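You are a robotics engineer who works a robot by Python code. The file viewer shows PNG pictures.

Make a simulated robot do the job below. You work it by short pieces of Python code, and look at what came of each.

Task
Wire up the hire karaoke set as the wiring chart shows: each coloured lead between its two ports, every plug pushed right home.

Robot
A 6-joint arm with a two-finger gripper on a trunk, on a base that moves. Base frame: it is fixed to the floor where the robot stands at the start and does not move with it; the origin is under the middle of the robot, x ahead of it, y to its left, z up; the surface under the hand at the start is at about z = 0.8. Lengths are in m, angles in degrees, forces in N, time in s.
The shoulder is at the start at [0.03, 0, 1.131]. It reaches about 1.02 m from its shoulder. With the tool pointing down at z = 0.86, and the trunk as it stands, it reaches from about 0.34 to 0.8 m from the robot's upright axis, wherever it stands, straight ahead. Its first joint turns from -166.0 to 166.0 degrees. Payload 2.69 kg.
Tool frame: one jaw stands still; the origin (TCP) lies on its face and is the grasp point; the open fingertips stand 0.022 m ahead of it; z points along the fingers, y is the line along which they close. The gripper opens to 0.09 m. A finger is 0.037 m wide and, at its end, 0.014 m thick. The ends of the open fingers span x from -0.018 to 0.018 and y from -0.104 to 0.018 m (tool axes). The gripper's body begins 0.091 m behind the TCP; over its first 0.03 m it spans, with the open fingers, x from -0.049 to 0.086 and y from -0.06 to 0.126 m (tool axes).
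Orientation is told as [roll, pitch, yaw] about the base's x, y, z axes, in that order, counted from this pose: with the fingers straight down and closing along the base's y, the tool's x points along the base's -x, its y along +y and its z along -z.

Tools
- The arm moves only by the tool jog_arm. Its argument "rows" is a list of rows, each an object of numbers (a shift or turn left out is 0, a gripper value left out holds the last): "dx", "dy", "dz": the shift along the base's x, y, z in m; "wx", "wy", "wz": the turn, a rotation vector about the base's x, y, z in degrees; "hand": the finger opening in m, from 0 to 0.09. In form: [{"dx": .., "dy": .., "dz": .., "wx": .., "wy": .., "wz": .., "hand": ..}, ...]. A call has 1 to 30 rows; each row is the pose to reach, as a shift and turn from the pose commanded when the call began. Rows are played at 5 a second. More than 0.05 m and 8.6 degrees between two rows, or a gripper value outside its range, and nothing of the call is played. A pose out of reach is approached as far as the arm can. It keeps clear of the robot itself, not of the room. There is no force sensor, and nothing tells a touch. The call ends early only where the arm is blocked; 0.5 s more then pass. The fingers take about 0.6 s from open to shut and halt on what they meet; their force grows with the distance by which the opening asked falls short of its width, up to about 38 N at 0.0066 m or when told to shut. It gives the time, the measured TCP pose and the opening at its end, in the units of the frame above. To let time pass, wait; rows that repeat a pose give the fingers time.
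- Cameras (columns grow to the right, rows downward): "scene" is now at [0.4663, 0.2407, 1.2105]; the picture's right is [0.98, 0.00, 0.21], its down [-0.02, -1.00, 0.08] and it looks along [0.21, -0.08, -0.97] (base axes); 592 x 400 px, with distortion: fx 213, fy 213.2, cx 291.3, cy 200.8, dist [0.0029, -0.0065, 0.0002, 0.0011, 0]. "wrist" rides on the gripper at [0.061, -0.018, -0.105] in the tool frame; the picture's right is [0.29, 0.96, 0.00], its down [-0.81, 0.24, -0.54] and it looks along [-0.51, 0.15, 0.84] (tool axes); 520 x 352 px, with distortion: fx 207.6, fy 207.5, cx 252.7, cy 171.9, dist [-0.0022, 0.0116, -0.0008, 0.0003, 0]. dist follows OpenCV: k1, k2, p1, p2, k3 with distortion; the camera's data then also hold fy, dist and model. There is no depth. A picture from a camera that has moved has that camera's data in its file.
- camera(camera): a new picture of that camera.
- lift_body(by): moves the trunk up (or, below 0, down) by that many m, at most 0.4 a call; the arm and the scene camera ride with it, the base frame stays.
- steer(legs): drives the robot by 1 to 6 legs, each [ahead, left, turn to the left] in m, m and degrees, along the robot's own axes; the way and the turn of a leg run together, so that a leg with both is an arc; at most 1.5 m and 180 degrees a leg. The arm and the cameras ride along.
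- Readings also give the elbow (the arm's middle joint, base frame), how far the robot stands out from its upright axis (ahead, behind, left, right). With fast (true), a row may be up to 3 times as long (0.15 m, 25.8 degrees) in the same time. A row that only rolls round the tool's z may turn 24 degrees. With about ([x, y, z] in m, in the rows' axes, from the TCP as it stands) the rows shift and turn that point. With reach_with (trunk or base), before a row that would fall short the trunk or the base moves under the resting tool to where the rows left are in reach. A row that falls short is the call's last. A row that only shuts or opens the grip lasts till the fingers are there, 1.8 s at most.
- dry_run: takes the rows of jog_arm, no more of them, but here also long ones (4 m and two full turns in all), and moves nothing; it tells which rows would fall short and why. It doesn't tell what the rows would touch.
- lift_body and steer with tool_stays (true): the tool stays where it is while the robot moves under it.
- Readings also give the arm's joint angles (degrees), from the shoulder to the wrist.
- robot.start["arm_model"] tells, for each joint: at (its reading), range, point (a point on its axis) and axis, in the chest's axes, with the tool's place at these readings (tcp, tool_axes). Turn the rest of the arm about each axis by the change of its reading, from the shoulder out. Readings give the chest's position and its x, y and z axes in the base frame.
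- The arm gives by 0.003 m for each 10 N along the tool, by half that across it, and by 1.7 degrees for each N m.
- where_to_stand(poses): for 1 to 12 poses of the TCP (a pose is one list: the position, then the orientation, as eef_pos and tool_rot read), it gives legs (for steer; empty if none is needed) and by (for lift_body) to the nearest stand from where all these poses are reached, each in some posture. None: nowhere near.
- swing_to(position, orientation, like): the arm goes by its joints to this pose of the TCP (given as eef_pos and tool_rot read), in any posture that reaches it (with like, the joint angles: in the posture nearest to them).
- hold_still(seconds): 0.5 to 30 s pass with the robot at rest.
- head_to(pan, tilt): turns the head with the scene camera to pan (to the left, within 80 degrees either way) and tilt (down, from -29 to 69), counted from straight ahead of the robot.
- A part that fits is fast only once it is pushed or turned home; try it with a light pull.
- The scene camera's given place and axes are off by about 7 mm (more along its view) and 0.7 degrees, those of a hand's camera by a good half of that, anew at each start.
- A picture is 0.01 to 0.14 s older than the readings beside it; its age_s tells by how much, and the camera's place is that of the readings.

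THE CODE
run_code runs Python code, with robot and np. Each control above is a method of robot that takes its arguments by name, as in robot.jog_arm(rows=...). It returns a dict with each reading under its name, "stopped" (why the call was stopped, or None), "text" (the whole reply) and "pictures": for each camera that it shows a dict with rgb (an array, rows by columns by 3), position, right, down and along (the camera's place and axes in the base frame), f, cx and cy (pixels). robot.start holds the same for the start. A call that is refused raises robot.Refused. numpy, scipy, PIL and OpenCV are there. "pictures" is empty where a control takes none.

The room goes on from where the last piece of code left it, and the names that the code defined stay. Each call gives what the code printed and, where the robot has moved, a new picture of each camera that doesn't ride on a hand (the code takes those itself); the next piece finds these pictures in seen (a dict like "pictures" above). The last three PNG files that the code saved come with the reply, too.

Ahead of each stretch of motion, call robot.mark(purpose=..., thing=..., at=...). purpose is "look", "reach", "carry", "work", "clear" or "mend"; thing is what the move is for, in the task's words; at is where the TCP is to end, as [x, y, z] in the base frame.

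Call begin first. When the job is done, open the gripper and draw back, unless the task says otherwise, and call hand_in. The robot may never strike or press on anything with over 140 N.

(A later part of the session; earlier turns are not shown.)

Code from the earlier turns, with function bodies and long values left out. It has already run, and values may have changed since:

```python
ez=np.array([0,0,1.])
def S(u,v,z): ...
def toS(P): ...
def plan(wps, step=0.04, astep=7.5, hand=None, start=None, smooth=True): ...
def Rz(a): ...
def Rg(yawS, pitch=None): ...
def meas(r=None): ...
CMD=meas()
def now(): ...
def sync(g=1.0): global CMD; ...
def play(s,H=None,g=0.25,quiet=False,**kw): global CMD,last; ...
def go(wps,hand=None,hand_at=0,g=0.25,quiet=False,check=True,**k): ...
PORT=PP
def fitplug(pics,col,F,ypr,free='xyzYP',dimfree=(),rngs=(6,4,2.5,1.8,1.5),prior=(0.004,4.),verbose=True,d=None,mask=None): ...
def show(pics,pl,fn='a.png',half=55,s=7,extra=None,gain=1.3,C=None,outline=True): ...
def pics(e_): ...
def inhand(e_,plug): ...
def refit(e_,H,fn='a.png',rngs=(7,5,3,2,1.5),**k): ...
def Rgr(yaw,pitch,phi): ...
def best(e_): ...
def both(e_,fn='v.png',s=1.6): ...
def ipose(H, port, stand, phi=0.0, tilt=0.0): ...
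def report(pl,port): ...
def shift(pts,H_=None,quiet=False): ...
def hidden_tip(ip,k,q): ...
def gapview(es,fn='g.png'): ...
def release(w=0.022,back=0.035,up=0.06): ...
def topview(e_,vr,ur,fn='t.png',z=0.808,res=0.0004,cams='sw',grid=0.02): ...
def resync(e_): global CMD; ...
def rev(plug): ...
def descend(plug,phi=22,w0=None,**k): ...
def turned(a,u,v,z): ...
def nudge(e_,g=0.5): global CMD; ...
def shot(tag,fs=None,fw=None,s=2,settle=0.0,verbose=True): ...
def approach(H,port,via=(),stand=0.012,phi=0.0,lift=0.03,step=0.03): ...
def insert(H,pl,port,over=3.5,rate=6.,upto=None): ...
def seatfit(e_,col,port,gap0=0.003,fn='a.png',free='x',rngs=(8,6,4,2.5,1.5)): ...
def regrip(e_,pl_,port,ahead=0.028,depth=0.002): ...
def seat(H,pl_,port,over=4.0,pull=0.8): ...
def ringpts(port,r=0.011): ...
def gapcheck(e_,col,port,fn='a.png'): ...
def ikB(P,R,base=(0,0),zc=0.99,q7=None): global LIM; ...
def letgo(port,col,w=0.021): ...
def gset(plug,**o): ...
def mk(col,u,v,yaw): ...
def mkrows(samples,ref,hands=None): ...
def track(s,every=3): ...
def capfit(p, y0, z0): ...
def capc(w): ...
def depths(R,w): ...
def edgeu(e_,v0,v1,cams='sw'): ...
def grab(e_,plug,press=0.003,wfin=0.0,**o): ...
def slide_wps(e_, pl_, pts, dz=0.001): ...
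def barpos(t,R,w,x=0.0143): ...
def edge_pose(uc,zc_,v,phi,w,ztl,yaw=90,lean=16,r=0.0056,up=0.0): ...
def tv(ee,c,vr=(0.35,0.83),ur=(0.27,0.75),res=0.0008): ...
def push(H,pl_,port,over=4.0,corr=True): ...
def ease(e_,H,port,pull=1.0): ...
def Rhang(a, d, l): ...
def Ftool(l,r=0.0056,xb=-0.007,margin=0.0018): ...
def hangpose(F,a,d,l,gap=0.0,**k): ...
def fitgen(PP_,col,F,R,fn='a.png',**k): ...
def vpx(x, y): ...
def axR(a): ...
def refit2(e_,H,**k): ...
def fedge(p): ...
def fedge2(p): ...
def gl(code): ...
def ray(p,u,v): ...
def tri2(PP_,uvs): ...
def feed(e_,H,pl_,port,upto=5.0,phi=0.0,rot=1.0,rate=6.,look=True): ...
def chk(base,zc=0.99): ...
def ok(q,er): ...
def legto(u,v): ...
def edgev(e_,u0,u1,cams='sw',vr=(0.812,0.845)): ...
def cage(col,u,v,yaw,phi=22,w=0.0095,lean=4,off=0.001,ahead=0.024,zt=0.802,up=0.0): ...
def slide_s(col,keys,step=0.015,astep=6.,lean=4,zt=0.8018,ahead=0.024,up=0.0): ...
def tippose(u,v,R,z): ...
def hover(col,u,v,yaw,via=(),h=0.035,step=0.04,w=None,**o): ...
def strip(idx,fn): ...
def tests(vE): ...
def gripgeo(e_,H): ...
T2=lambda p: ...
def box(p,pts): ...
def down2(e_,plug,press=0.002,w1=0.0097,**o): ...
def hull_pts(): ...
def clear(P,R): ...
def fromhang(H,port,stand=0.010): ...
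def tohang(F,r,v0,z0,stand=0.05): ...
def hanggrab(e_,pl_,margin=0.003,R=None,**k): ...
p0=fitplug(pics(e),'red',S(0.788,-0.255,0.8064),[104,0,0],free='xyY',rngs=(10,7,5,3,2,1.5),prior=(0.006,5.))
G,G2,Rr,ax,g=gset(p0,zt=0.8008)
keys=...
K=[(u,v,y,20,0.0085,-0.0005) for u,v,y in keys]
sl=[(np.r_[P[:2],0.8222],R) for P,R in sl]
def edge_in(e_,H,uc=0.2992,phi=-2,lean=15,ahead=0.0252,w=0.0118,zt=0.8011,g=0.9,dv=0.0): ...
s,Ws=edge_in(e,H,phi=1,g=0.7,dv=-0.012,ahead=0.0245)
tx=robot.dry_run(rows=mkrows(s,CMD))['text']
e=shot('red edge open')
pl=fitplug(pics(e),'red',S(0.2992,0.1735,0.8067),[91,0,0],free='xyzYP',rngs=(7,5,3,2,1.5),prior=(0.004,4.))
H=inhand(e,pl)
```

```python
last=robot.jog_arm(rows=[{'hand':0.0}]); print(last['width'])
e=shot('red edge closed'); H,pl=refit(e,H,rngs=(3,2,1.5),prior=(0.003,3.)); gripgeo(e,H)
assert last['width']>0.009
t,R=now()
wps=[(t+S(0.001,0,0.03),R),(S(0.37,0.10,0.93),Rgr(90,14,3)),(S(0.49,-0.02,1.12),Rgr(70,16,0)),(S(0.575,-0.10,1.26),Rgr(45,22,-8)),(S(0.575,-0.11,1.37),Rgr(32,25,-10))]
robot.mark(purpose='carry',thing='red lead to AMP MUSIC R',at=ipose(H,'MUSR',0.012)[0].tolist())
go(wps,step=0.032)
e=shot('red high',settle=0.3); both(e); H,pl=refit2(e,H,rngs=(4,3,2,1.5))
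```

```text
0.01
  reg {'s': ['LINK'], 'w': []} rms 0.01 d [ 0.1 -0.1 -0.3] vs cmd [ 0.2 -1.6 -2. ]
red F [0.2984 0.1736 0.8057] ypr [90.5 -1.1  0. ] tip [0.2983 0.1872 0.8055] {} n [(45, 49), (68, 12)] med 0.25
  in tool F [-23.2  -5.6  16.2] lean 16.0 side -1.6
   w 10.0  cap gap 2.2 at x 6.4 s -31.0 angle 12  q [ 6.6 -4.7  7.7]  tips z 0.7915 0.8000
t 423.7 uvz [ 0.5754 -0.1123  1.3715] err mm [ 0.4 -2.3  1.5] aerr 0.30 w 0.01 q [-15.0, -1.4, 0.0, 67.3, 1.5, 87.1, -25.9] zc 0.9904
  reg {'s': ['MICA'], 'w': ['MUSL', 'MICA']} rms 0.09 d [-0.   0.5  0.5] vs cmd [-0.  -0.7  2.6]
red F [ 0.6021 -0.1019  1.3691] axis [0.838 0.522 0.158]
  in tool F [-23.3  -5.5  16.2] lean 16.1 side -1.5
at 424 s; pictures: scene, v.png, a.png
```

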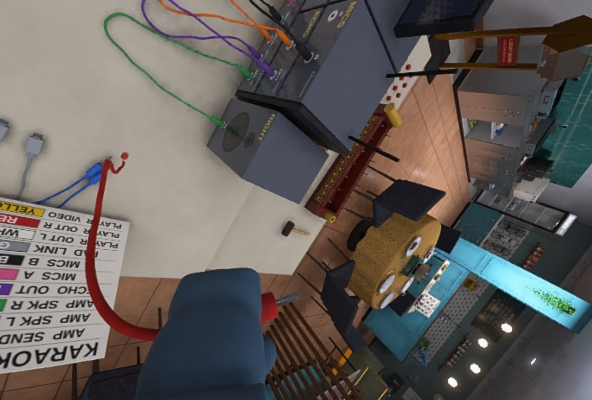

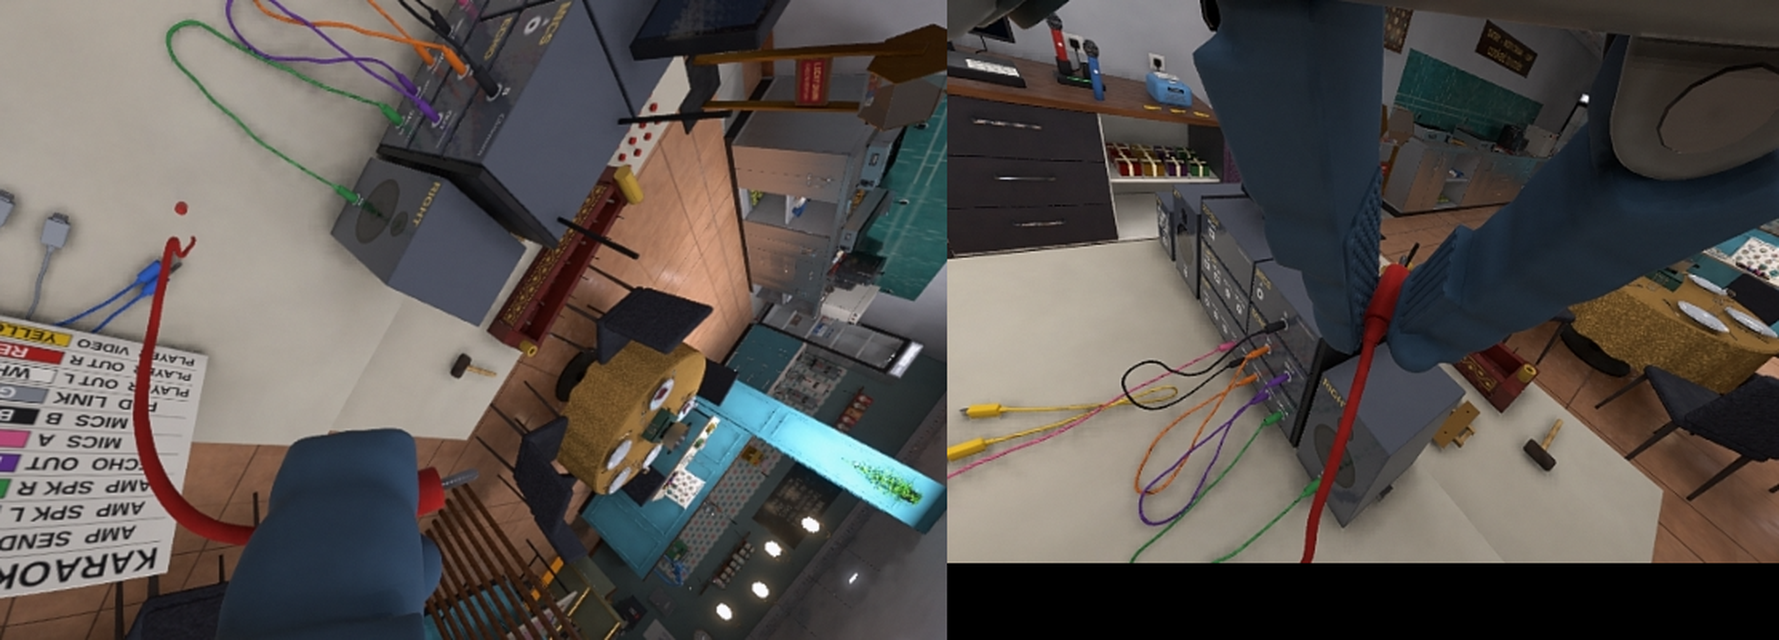

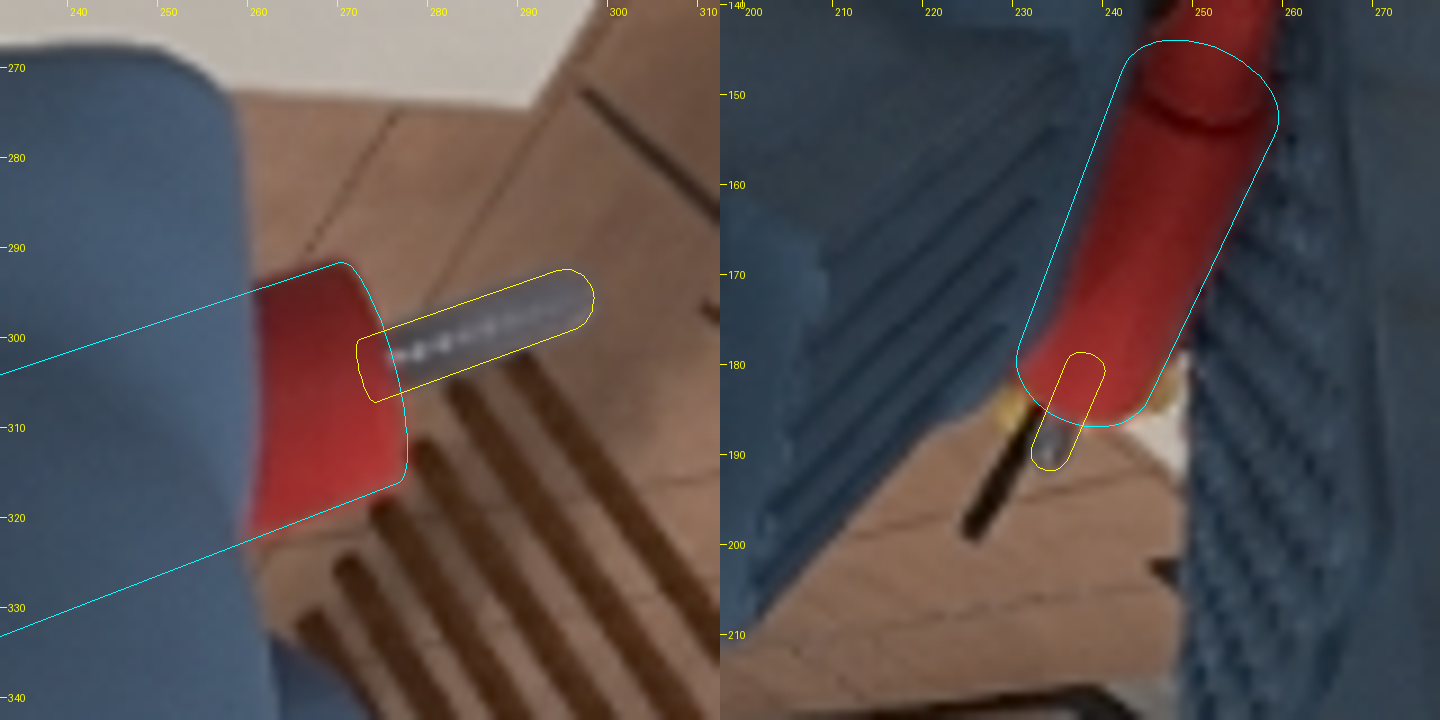

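```python
last=robot.steer(legs=legto(0.03,-0.065)); sync(1.0); x,y,h=last['robot x, y, heading']; print('base',toS([x,y,0]),h,last['stopped'],toS(meas()[0]))
via=[(S(0.41,0.11,1.385),Rgr(25,22,-12)),(S(0.33,0.25,1.38),Rgr(22,22,-16)),(S(0.295,0.36,1.345),Rgr(15,20,-16)),(S(0.305,0.355,1.24),Rgr(5,16,-8)),(S(0.42,0.355,1.12),None),(S(0.58,0.36,0.96),None)]
P,Ri=ipose(H,'MUSR',0.010)
s=plan([(a,Ri if b is None else b) for a,b in via]+[(P,Ri),ipose(H,'MUSR',-0.018)],step=0.028); track(s,3)
print(robot.dry_run(rows=mkrows([s[int(i)] for i in np.linspace(0,len(s)-1,30)],CMD))['text'][:300])
```

```text
base [ 0.0296 -0.067   0.    ] -0.5 None [0.5207 0.0032 1.3734]
0 [0.51  0.014 1.375] [-17.  -2.   0.  68.  -0.  88. -23.] 0.0
3 [0.451 0.071 1.381] [-32.  -6.   0.  70.  -9.  92.  -7.] 0.0
6 [0.397 0.132 1.384] [-48.  -6.   0.  70. -18.  98.   9.] 0.0
9 [0.357 0.204 1.382] [-63.  -2.   0.  66. -24. 103.  22.] 0.0
12 [0.322 0.276 1.372] [-74.   6.   0.  59. -28. 108.  33.] 0.0
15 [0.299 0.349 1.346] [-79.  16.   0.  49. -28. 113.  43.] 0.0
18 [0.302 0.357 1.273] [-77.  12.   0.  65. -21. 102.  56.] 0.0
21 [0.339 0.355 1.204] [-71.  11.   0.  77. -17.  88.  59.] 0.0
24 [0.396 0.355 1.145] [-65.  13.   0.  84. -15.  76.  58.] 0.0
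27 [0.454 0.356 1.086] [-59.  18.   0.  86. -13.  67.  55.] 0.0
30 [0.512 0.358 1.028] [-55.  25.   0.  84. -13.  60.  52.] 0.0
33 [0.57 0.36 0.97] [-51.  33.   0.  80. -13.  56.  48.] 0.0
36 [0.631 0.361 0.914] [-47.  43.   0.  72. -12.  53.  45.] 0.0
39 [0.693 0.361 0.863] [-44.  54.   0.  59. -11.  55.  41.] 0.0
41 [0.722 0.361 0.857] [-43.  58.   0.  50. -11.  58.  39.] 0.0
every row is in reach
at 430 s; pictures: scene
```

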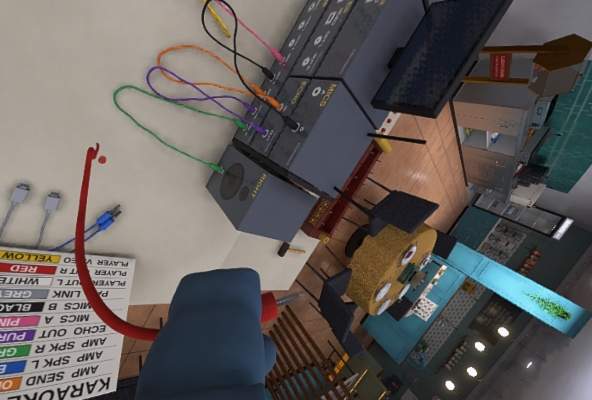

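```python
via=[(S(0.41,0.11,1.385),Rgr(25,22,-14)),(S(0.33,0.25,1.38),Rgr(22,20,-21)),(S(0.295,0.365,1.345),Rgr(15,17,-24)),(S(0.305,0.36,1.24),Rgr(5,16,-12)),(S(0.42,0.355,1.12),None),(S(0.58,0.36,0.96),None)]
e,H,pl=approach(H,'MUSR',via=via,lift=0,step=0.028,stand=0.010)
```

```text
Traceback (most recent call last):
  File "code215", line 3, in <module>
    e,H,pl=approach(H,'MUSR',via=via,lift=0,step=0.028,stand=0.010)
           ~~~~~~~~^^^^^^^^^^^^^^^^^^^^^^^^^^^^^^^^^^^^^^^^^^^^^^^^
  File "code57", line 6, in approach
    go(wps,step=step,g=0)
    ~~^^^^^^^^^^^^^^^^^^^
  File "code21", line 25, in go
    if 'would fall short' in tx: raise RuntimeError(tx)
                                 ^^^^^^^^^^^^^^^^^^^^^^
RuntimeError: would fall short: row 11, 12, 13 (row 11: joint 5 at its end (1 is at the shoulder); short by 0.01 m and 1.0 degrees; another posture of the arm reaches the last pose; with reach_with the robot looks for a place from which the rows are in reach)
at 430 s; pictures: scene
```

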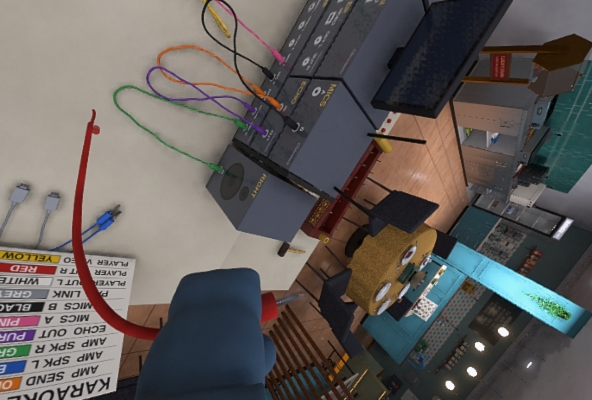

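```python
via=[(S(0.41,0.11,1.385),Rgr(25,22,-2)),(S(0.33,0.25,1.38),Rgr(20,20,6)),(S(0.295,0.365,1.345),Rgr(12,17,10)),(S(0.305,0.36,1.24),Rgr(5,16,6)),(S(0.42,0.355,1.12),None),(S(0.58,0.36,0.96),None)]
s=plan([(a,Ri if b is None else b) for a,b in via],step=0.028); track(s,4)
e,H,pl=approach(H,'MUSR',via=via,lift=0,step=0.028,stand=0.010)
```

```text
0 [0.51  0.013 1.375] [-17.  -2.   0.  67.   1.  88. -23.] 0.0
4 [0.432 0.089 1.383] [-31.  -6.   0.  70.  -2.  94.  -4.] 0.0
8 [0.372 0.177 1.383] [-48.  -6.   0.  69.  -5.  97.  17.] 0.0
12 [0.323 0.272 1.373] [-63.  -1.   0.  65.  -6.  96.  37.] 0.0
16 [0.297 0.361 1.335] [-72.   6.   0.  63.  -8.  93.  53.] 0.0
20 [0.314 0.36  1.233] [-72.   5.   0.  81. -11.  82.  61.] 0.0
24 [0.387 0.356 1.154] [-65.  11.   0.  85. -13.  74.  58.] 0.0
28 [0.463 0.356 1.077] [-58.  19.   0.  86. -13.  65.  54.] 0.0
32 [0.54  0.359 1.   ] [-53.  29.   0.  82. -13.  58.  50.] 0.0
35 [0.58 0.36 0.96] [-50.  35.   0.  79. -13.  55.  48.] 0.0
t 440.0 uvz [0.6925 0.3601 0.8546] err mm [-1.1 -1.3 -2.7] aerr 0.15 w 0.01 q [-44.3, 52.7, 0.0, 61.6, -11.9, 52.7, 41.8] zc 0.9903
  reg {'s': ['MUSR', 'MUSL', 'SPKL'], 'w': ['MUSR', 'SPKL', 'LIN']} rms 0.11 d [-0.3  0.4  0.4] vs cmd [-1.2  0.2 -1.6]
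red F [0.7193 0.3567 0.8467] ypr [-0.3  0.4  0. ] tip [0.7329 0.3566 0.8468] {} n [(44, 40), (70, 13)] med 0.21
  in tool F [-23.2  -5.6  16.1] lean 15.9 side -1.8
  tip-port [-11.3   0.   -1.3]  face-port [-24.9   0.1  -1.4] ypr [-0.3  0.4  0. ]
at 441 s; pictures: scene, v.png, a.png
```

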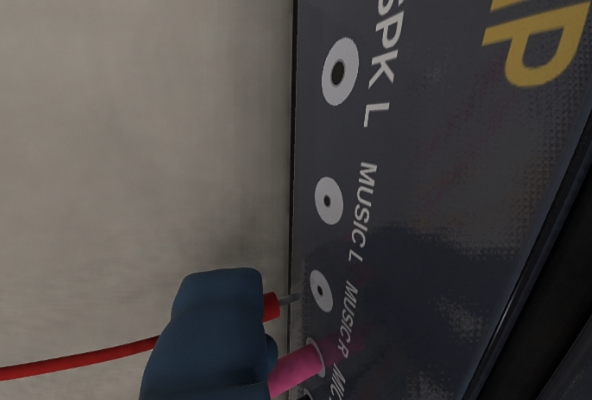

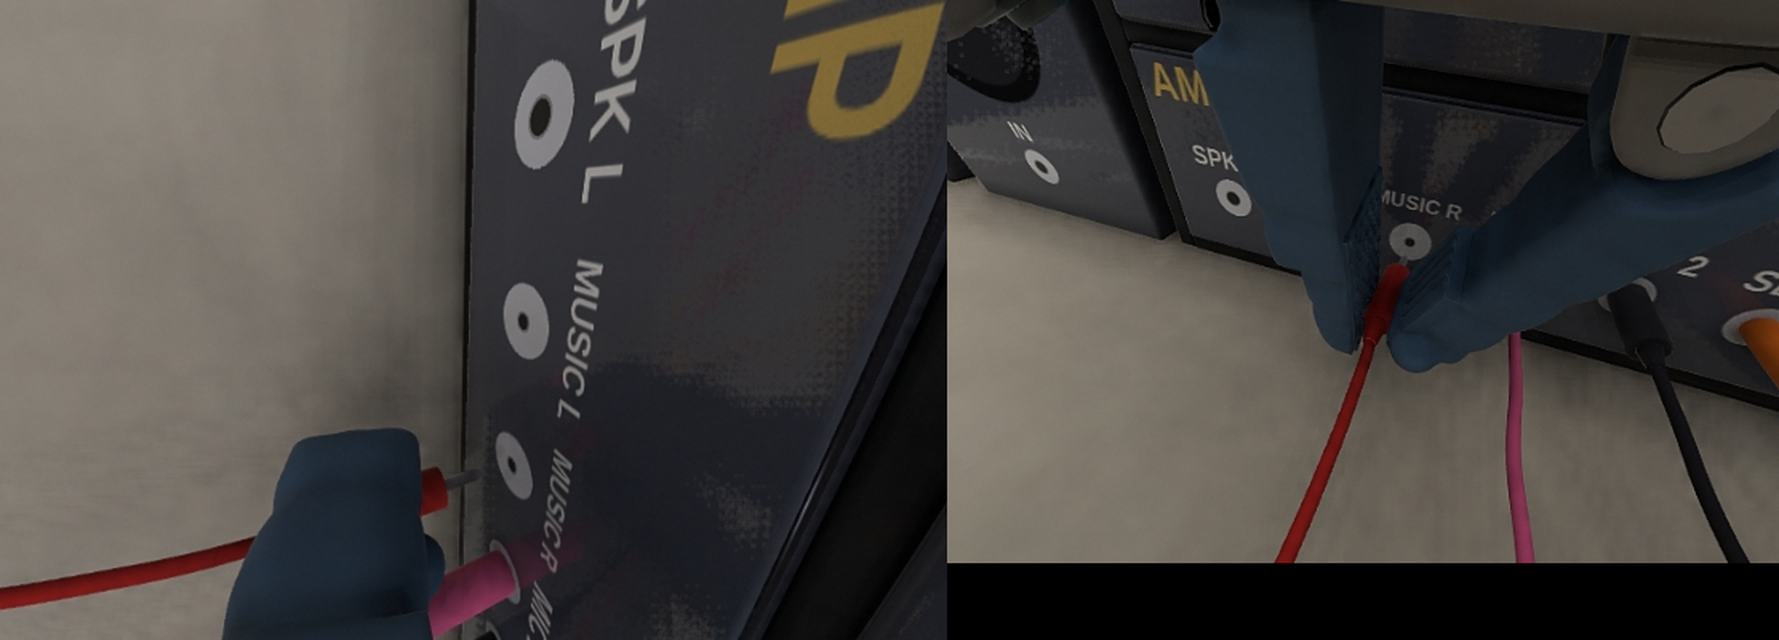

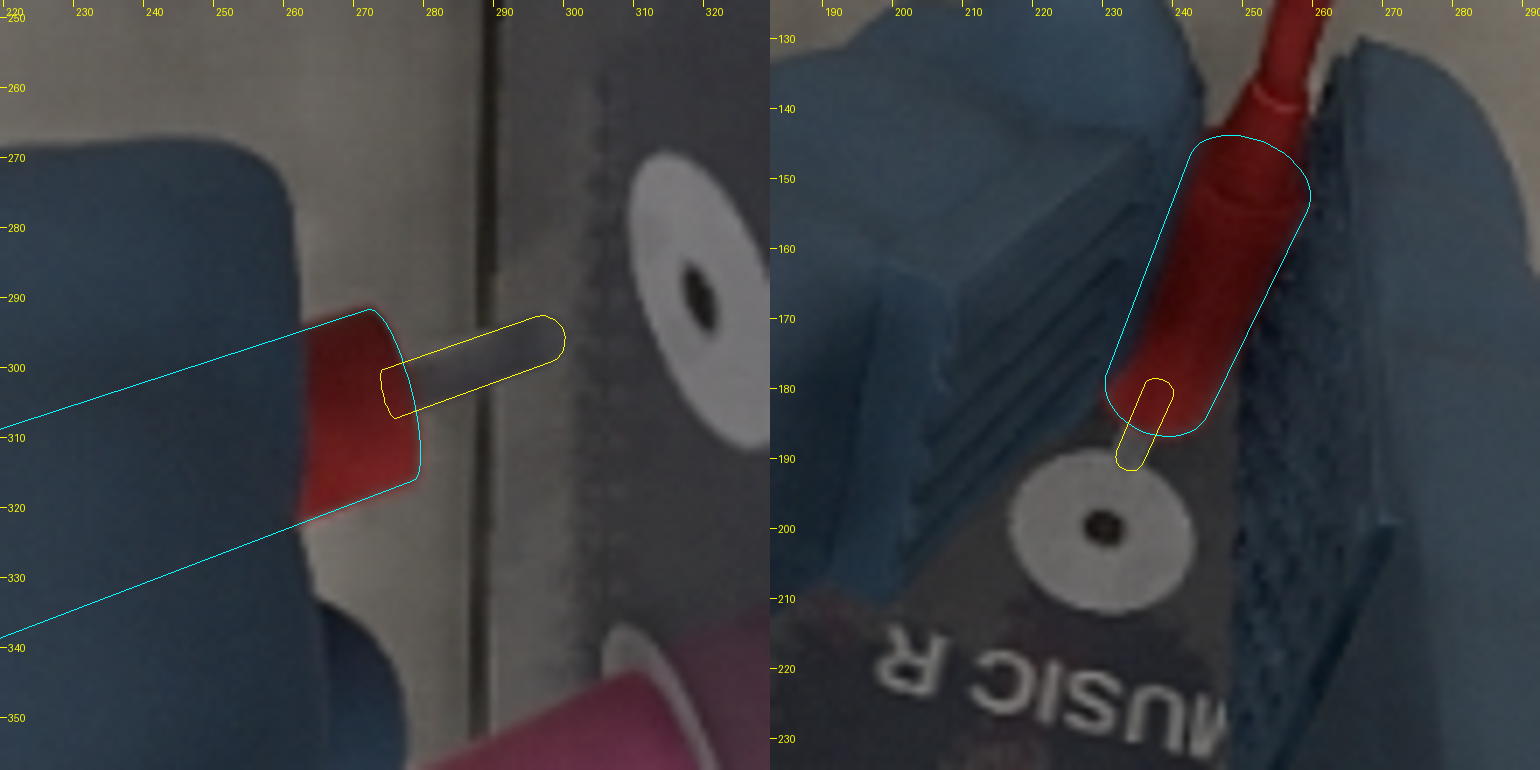

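```python
pl['tip']=pl['tip']+ez*0.0007
e,H,pl=feed(e,H,pl,'MUSR',upto=4.5,rot=0.5)
```

```text
t 442.1 uvz [0.7092 0.3621 0.8575] err mm [-0.2  0.9 -0.5] aerr 0.33 w 0.01 q [-43.4, 55.2, 0.0, 56.3, -11.0, 55.4, 39.8] zc 0.9903
  reg {'s': ['MUSL', 'SPKL'], 'w': ['SPKL', 'LIN']} rms 0.08 d [-0.4 -0.4  0.3] vs cmd [-0.4  0.5 -0.3]
red F [0.7359 0.357  0.8487] ypr [-0.2  0.6  0. ] tip [0.7495 0.357  0.8489] {} n [(45, 0), (68, 0)] med 0.27
  in tool F [-23.2  -5.5  16.1] lean 15.5 side -1.8
  tip-port [5.3 0.4 0.7]  face-port [-8.3  0.5  0.6] ypr [-0.2  0.6  0. ]
at 442 s; pictures: scene, a.png
```

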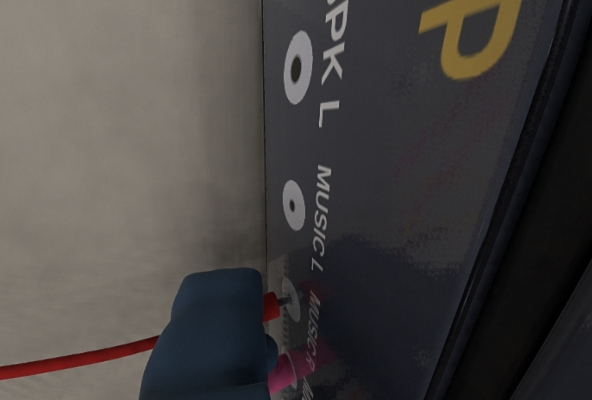

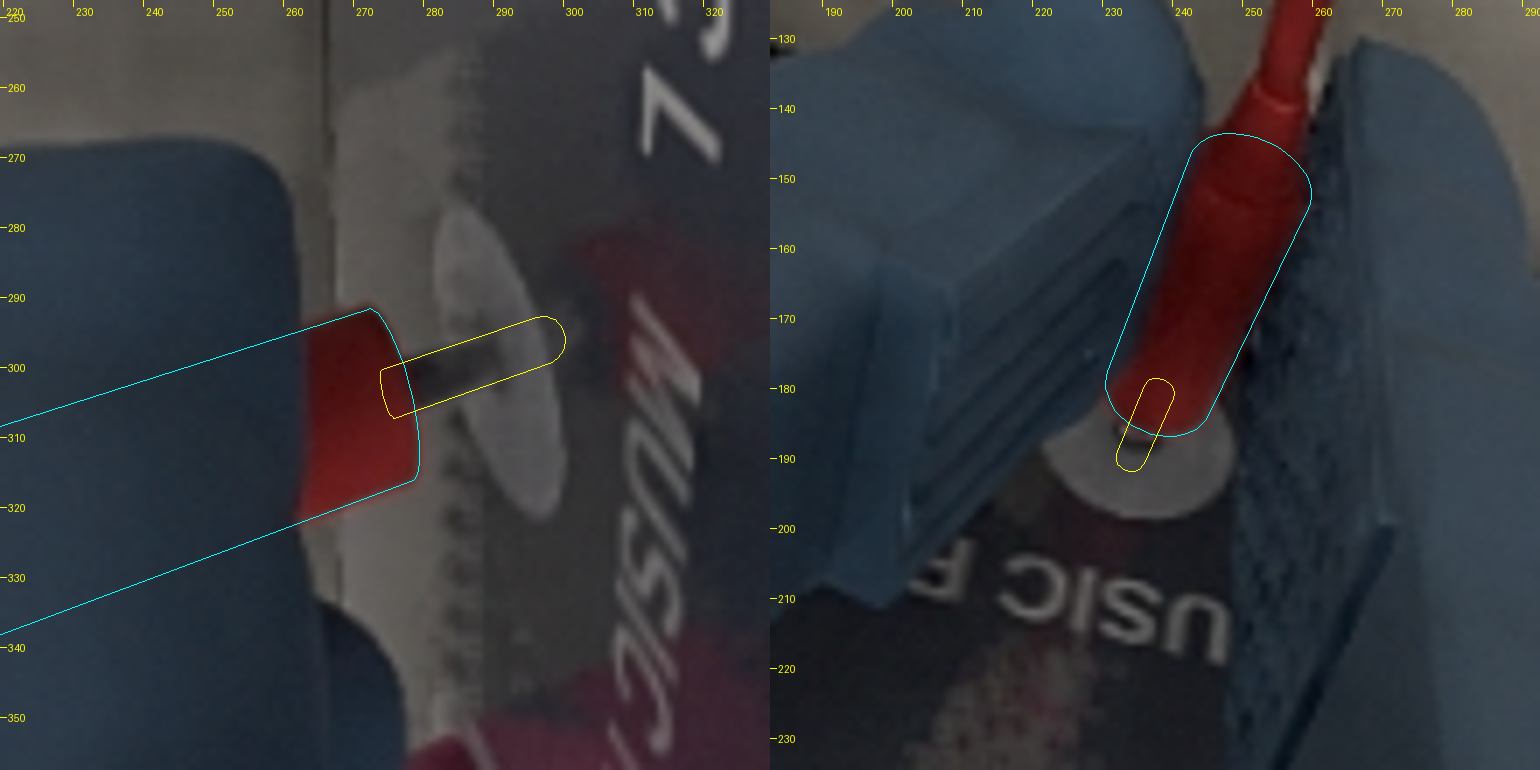

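```python
e,H,pl=push(H,pl,'MUSR',over=4.0)
if (toS(pl['F'])-toS(PORT['MUSR']))[0]>-0.0008: e,H,pl=ease(e,H,'MUSR',pull=1.8)
```

```text
t 443.7 uvz [0.7168 0.3618 0.858 ] err mm [-4.9  0.8  0.3] aerr 0.16 w 0.01 q [-42.9, 57.0, 0.0, 52.7, -10.4, 57.4, 38.8] zc 0.9898
  reg {'s': ['MUSL', 'SPKL'], 'w': ['SPKL', 'LIN']} rms 0.12 d [0.  0.2 0.3] vs cmd [-4.7  0.9  0.4]
red F [0.744  0.3568 0.8487] ypr [-0.7 -0.   0. ] tip [0.7576 0.3566 0.8487] {} n [(44, 0), (65, 0)] med 0.28
  in tool F [-23.2  -5.8  16.4] lean 15.8 side -2.3
  tip-port [13.4  0.1  0.5]  face-port [-0.2  0.2  0.5] ypr [-0.7 -0.   0. ]
t 444.6 uvz [0.7166 0.3616 0.8578] err mm [1.3 0.6 0.1] aerr 0.37 w 0.01 q [-43.1, 56.2, 0.0, 54.4, -10.8, 56.0, 39.1] zc 0.9912
  reg {'s': ['MUSL', 'SPKL'], 'w': ['SPKL', 'LIN']} rms 0.13 d [ 0.3 -0.   0.6] vs cmd [1.7 0.8 0.1]
red F [0.744  0.3568 0.8486] ypr [-0.6 -0.2  0. ] tip [0.7576 0.3567 0.8485] {} n [(44, 0), (63, 0)] med 0.26
  in tool F [-23.2  -5.7  16.4] lean 16.5 side -2.3
  tip-port [13.4  0.1  0.4]  face-port [-0.2  0.2  0.4] ypr [-0.6 -0.2  0. ]
at 445 s; pictures: scene, a.png
```

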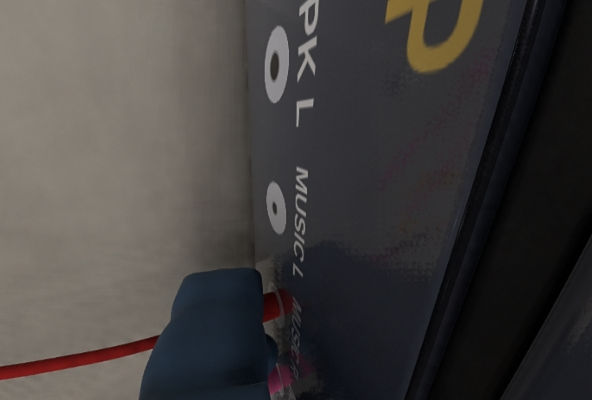

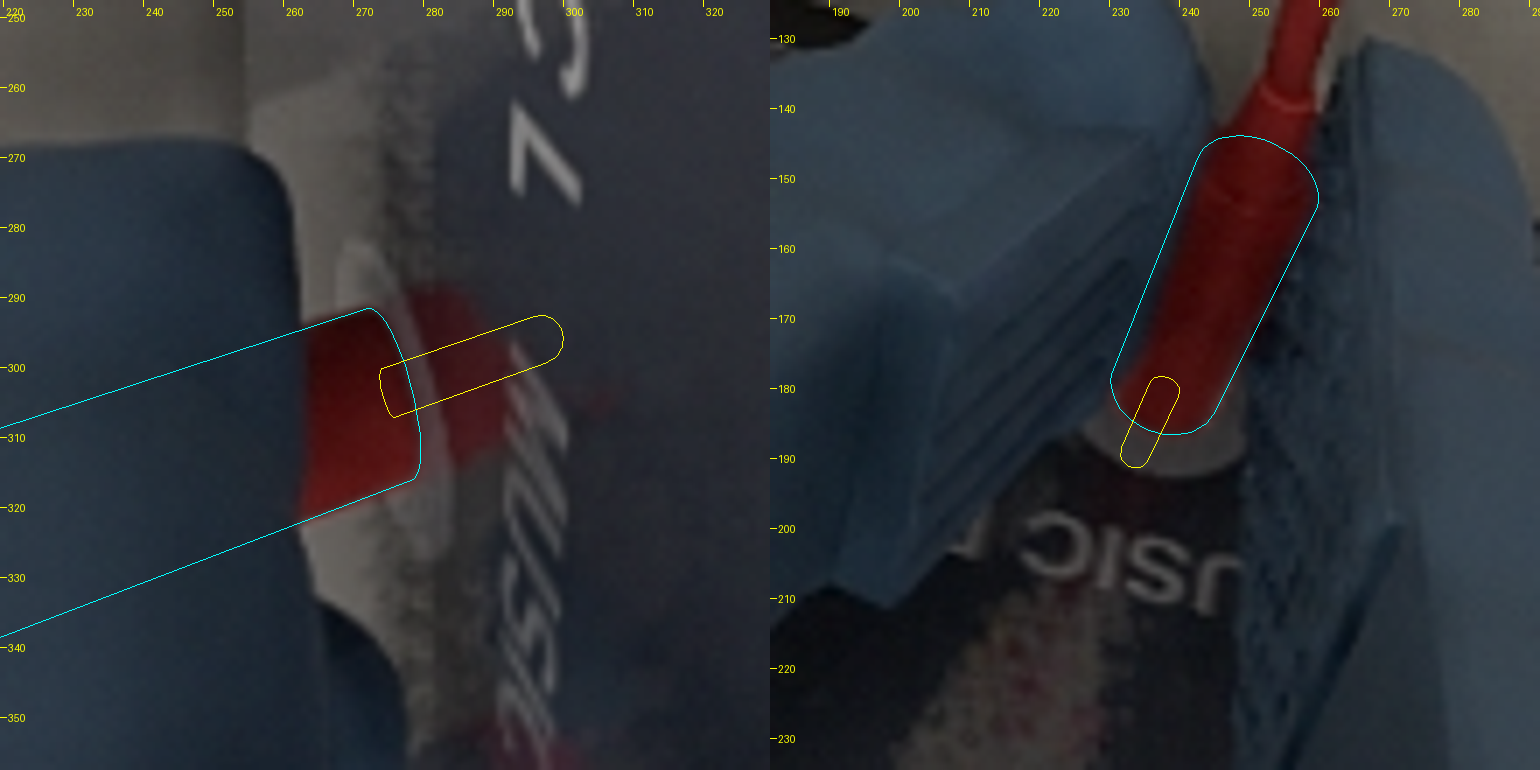

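```python
wps,Pg=tohang(S(0.252,0.352,0.697),0.0056,0.365,0.95); wps[0]=(wps[0][0],Rg(0,25)@Rz(-15))
letgo('MUSR','red',0.018)
t,R=now()
robot.mark(purpose='reach',thing='red lead, hanging plug',at=Pg.tolist())
go([(t+S(-0.025,0,0.05),R)]+wps,hand=0.022,hand_at=0.3,g=0)
e=shot('red2 prehang',settle=0.5); both(e)
```

```text
t 452.5 uvz [0.215  0.3416 0.776 ] err mm [ 0.1 -0.8  1.2] aerr 0.36 w 0.0221 q [-101.1, 38.4, 0.0, 128.2, -75.2, 52.2, -16.9] zc 0.9913
  reg {'s': ['LINK'], 'w': []} rms 0.02 d [-0.2  0.3 -0.4] vs cmd [-0.1 -1.  -0.4]
at 452 s; pictures: scene, v.png
```

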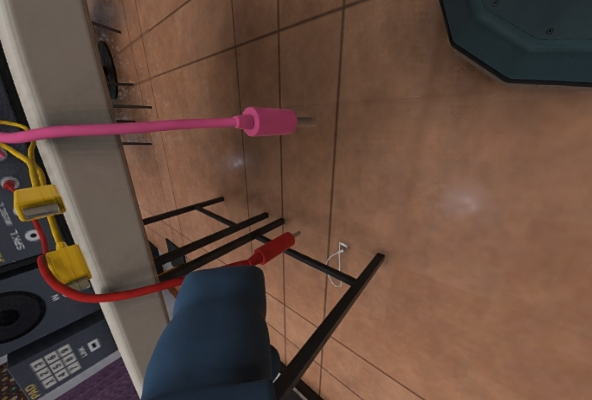

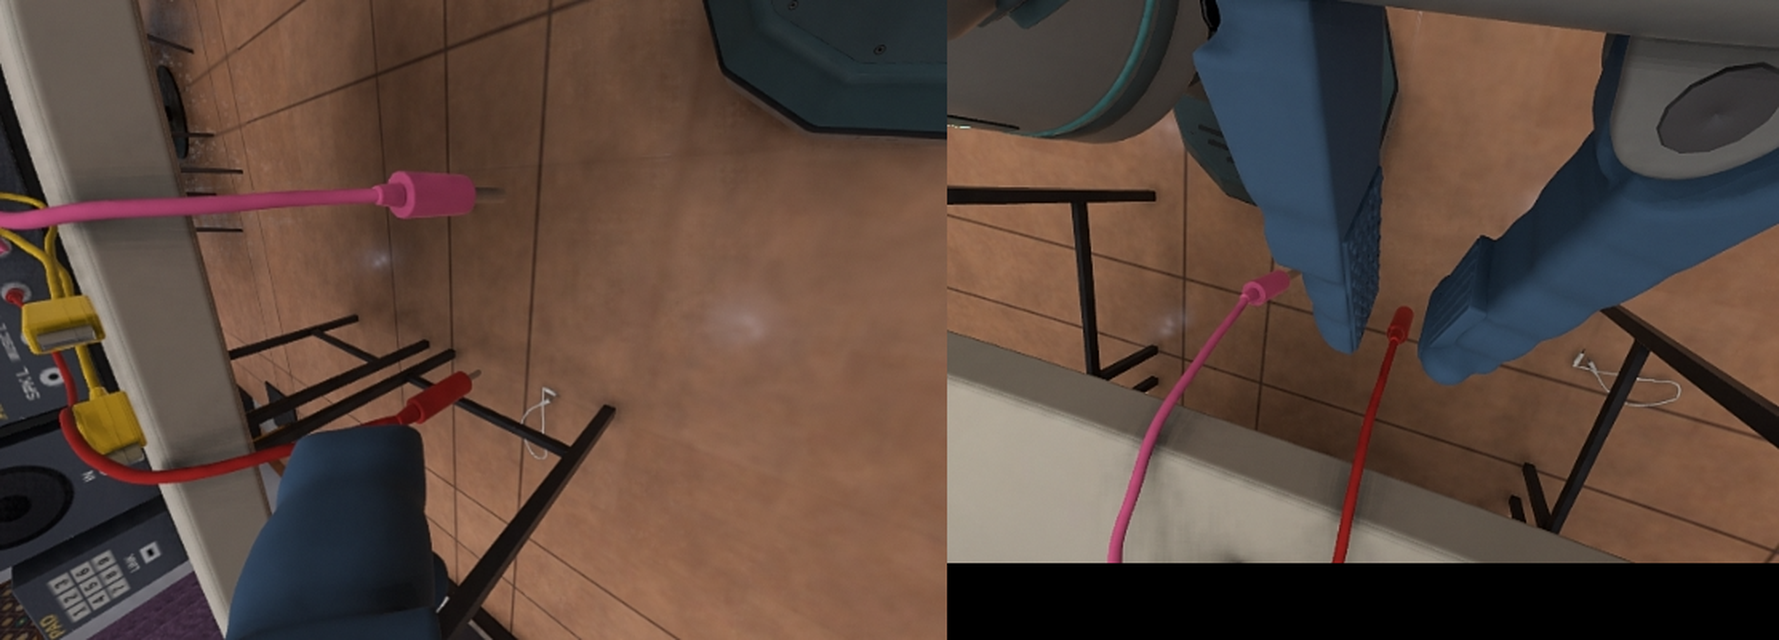

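```python
PP=pics(e)
Fo=tri2(PP,[vpx(464,382),vpx(1404,312)]); Ro=tri2(PP,[vpx(420,410),vpx(1398,335)]); print(toS(Fo),toS(Ro))
pl=fitgen(PP,'red',Fo,axR(Fo-Ro),fn='b.png',rngs=(5,3,2,1.5),prior=(0.004,8.))
assert abs(toS(pl['F'])[0]-0.25)<0.015 and pl['R'][2,0]<-0.95
e,H,pl=hanggrab(e,pl,margin=0.003); both(e)
```

```text
[0.2505 0.3515 0.6914] [0.253  0.3531 0.7195]
red F [0.2517 0.3516 0.6914] axis [-0.012 -0.008 -1.   ]
t 455.1 uvz [0.2533 0.3465 0.7222] err mm [0.2 0.8 0.2] aerr 0.23 w 0.0107 q [-95.7, 46.3, 0.0, 126.0, -85.2, 50.1, -9.9] zc 0.9913
  reg {'s': [], 'w': []} rms 0.00 d [0. 0. 0.] vs cmd [-0.4  0.6  0. ]
red F [0.2513 0.3513 0.6913] axis [ 0.009 -0.005 -1.   ]
  in tool F [-24.3  -5.   18.7] lean 40.8 side 0.3
   w 10.7  cap gap 2.2 at x -7.4 s -22.2 angle 1  q [-7.5 -5.1  4.3]  tips z 0.6962 0.7005
   ahead of finger 4.0
at 455 s; pictures: scene, b.png, a.png, v.png
```

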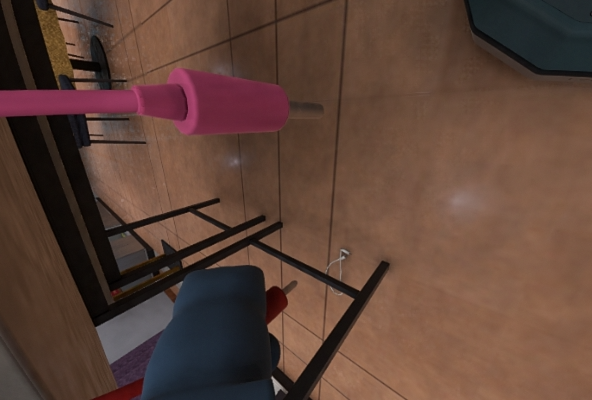

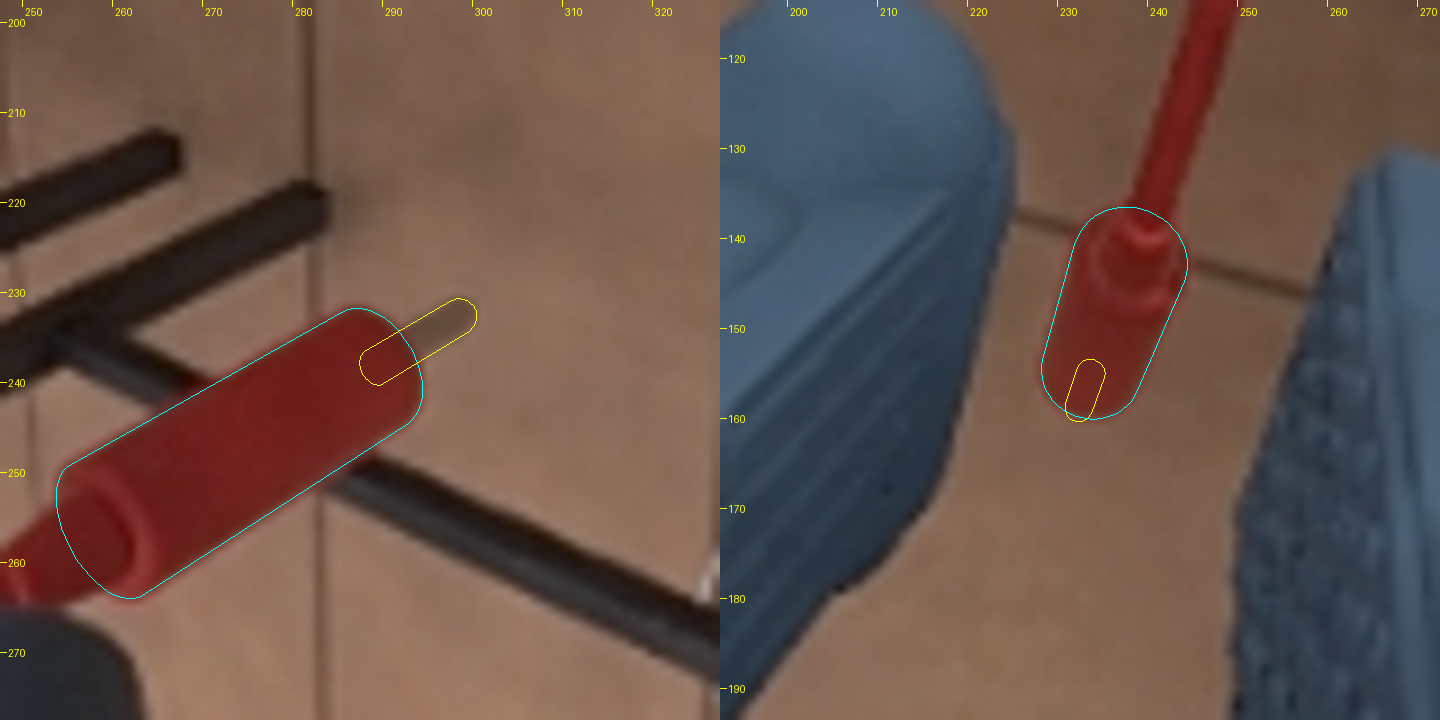

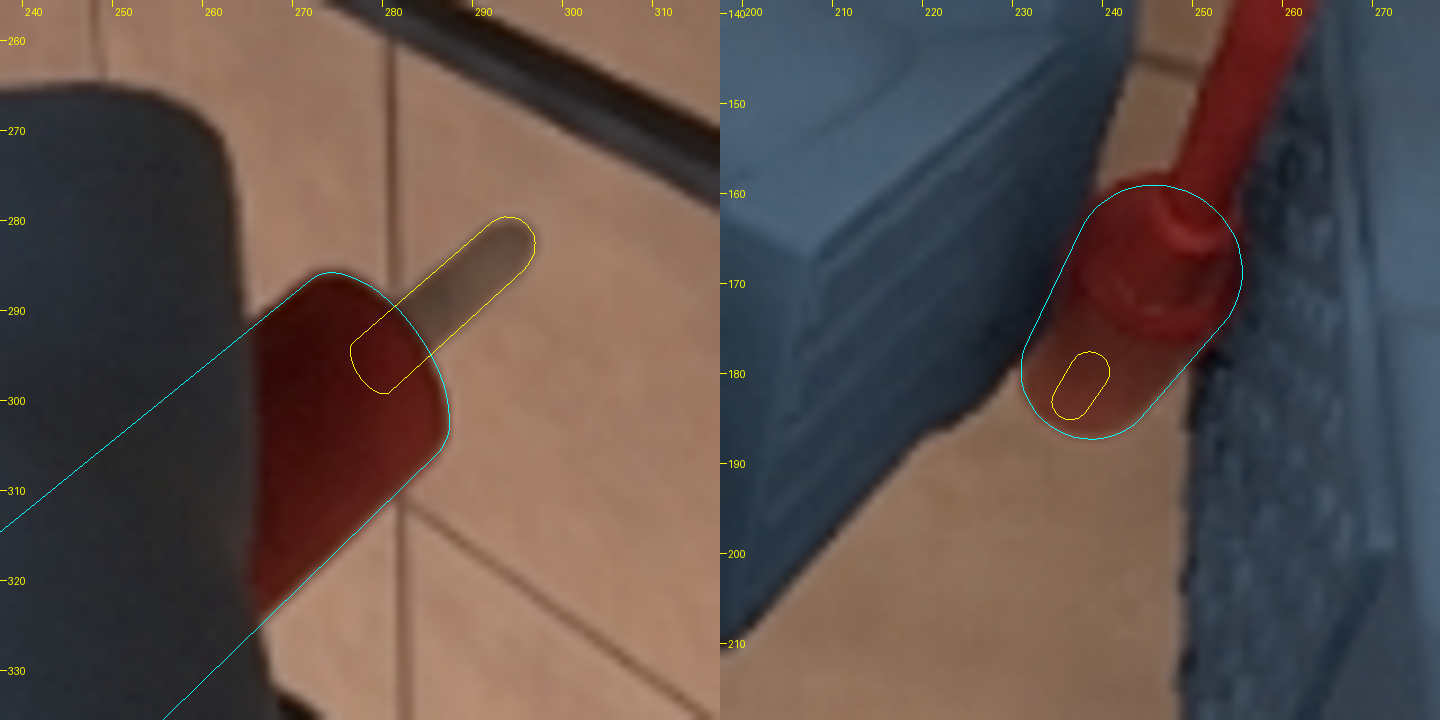

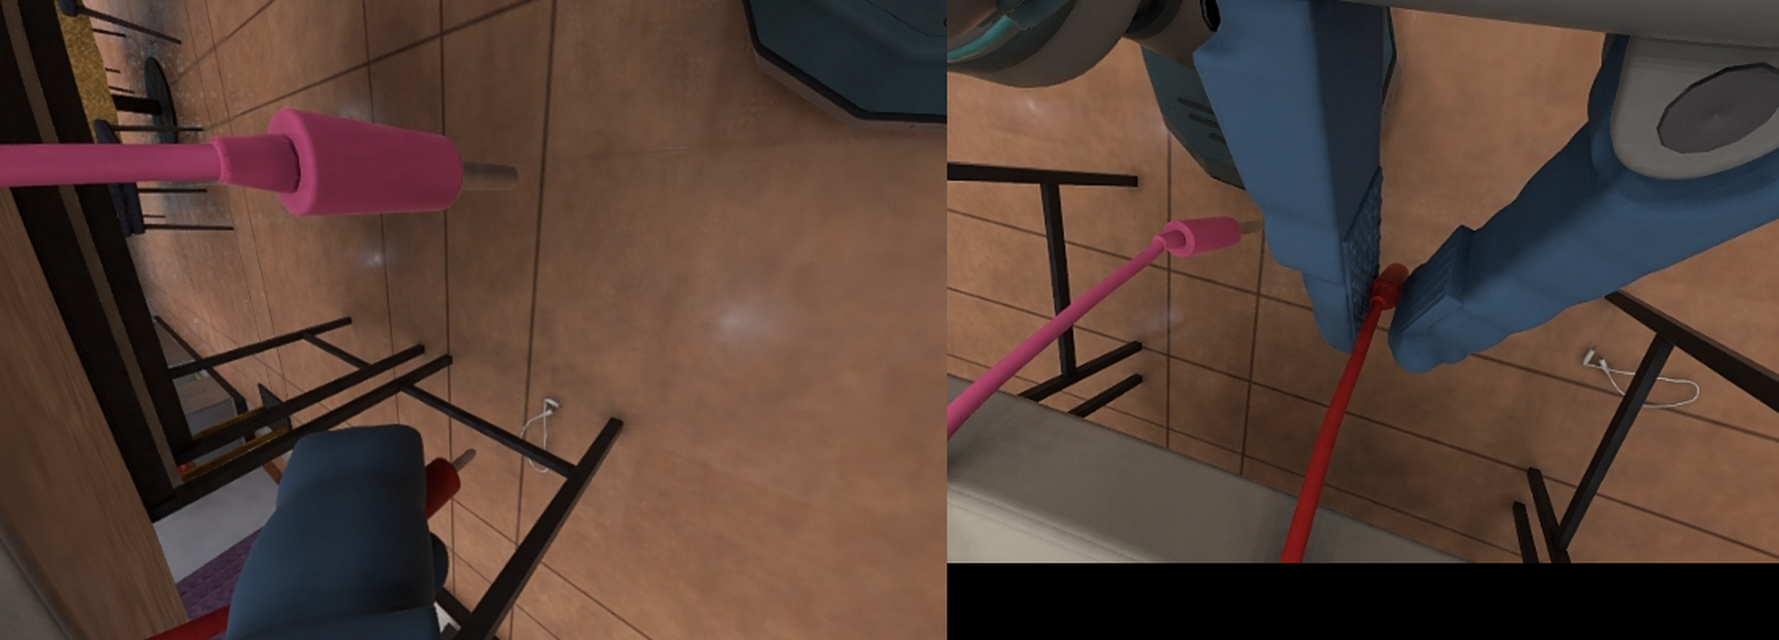

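```python
via=fromhang(H,'OUTR'); via[2]=(S(0.42,0.35,0.99),via[2][1]); via[3]=(S(0.60,0.325,0.985),None)
e,H,pl=approach(H,'OUTR',via=via,lift=0,step=0.035,stand=0.010)
```

```text
t 462.5 uvz [0.689  0.3072 0.9532] err mm [-0.9  0.5 -1.3] aerr 0.38 w 0.01 q [-45.8, 34.7, 0.0, 87.5, -48.2, 33.6, 74.1] zc 0.991
  reg {'s': ['MUSL', 'OUTR', 'OUTL', 'PVID'], 'w': ['MUSL', 'SPKL', 'LIN', 'PVID', 'PPAD']} rms 0.09 d [-0.1 -0.1 -0.1] vs cmd [-1.3  1.  -1.5]
red F [0.719  0.303  0.9549] ypr [0.7 0.4 0. ] tip [0.7326 0.3031 0.955 ] {} n [(59, 19), (66, 0)] med 0.19
  in tool F [-24.3  -4.6  18.4] lean 40.3 side 0.9
  tip-port [-11.5   1.6  -1.2]  face-port [-25.1   1.4  -1.3] ypr [0.7 0.4 0. ]
at 463 s; pictures: scene, v.png, a.png
```

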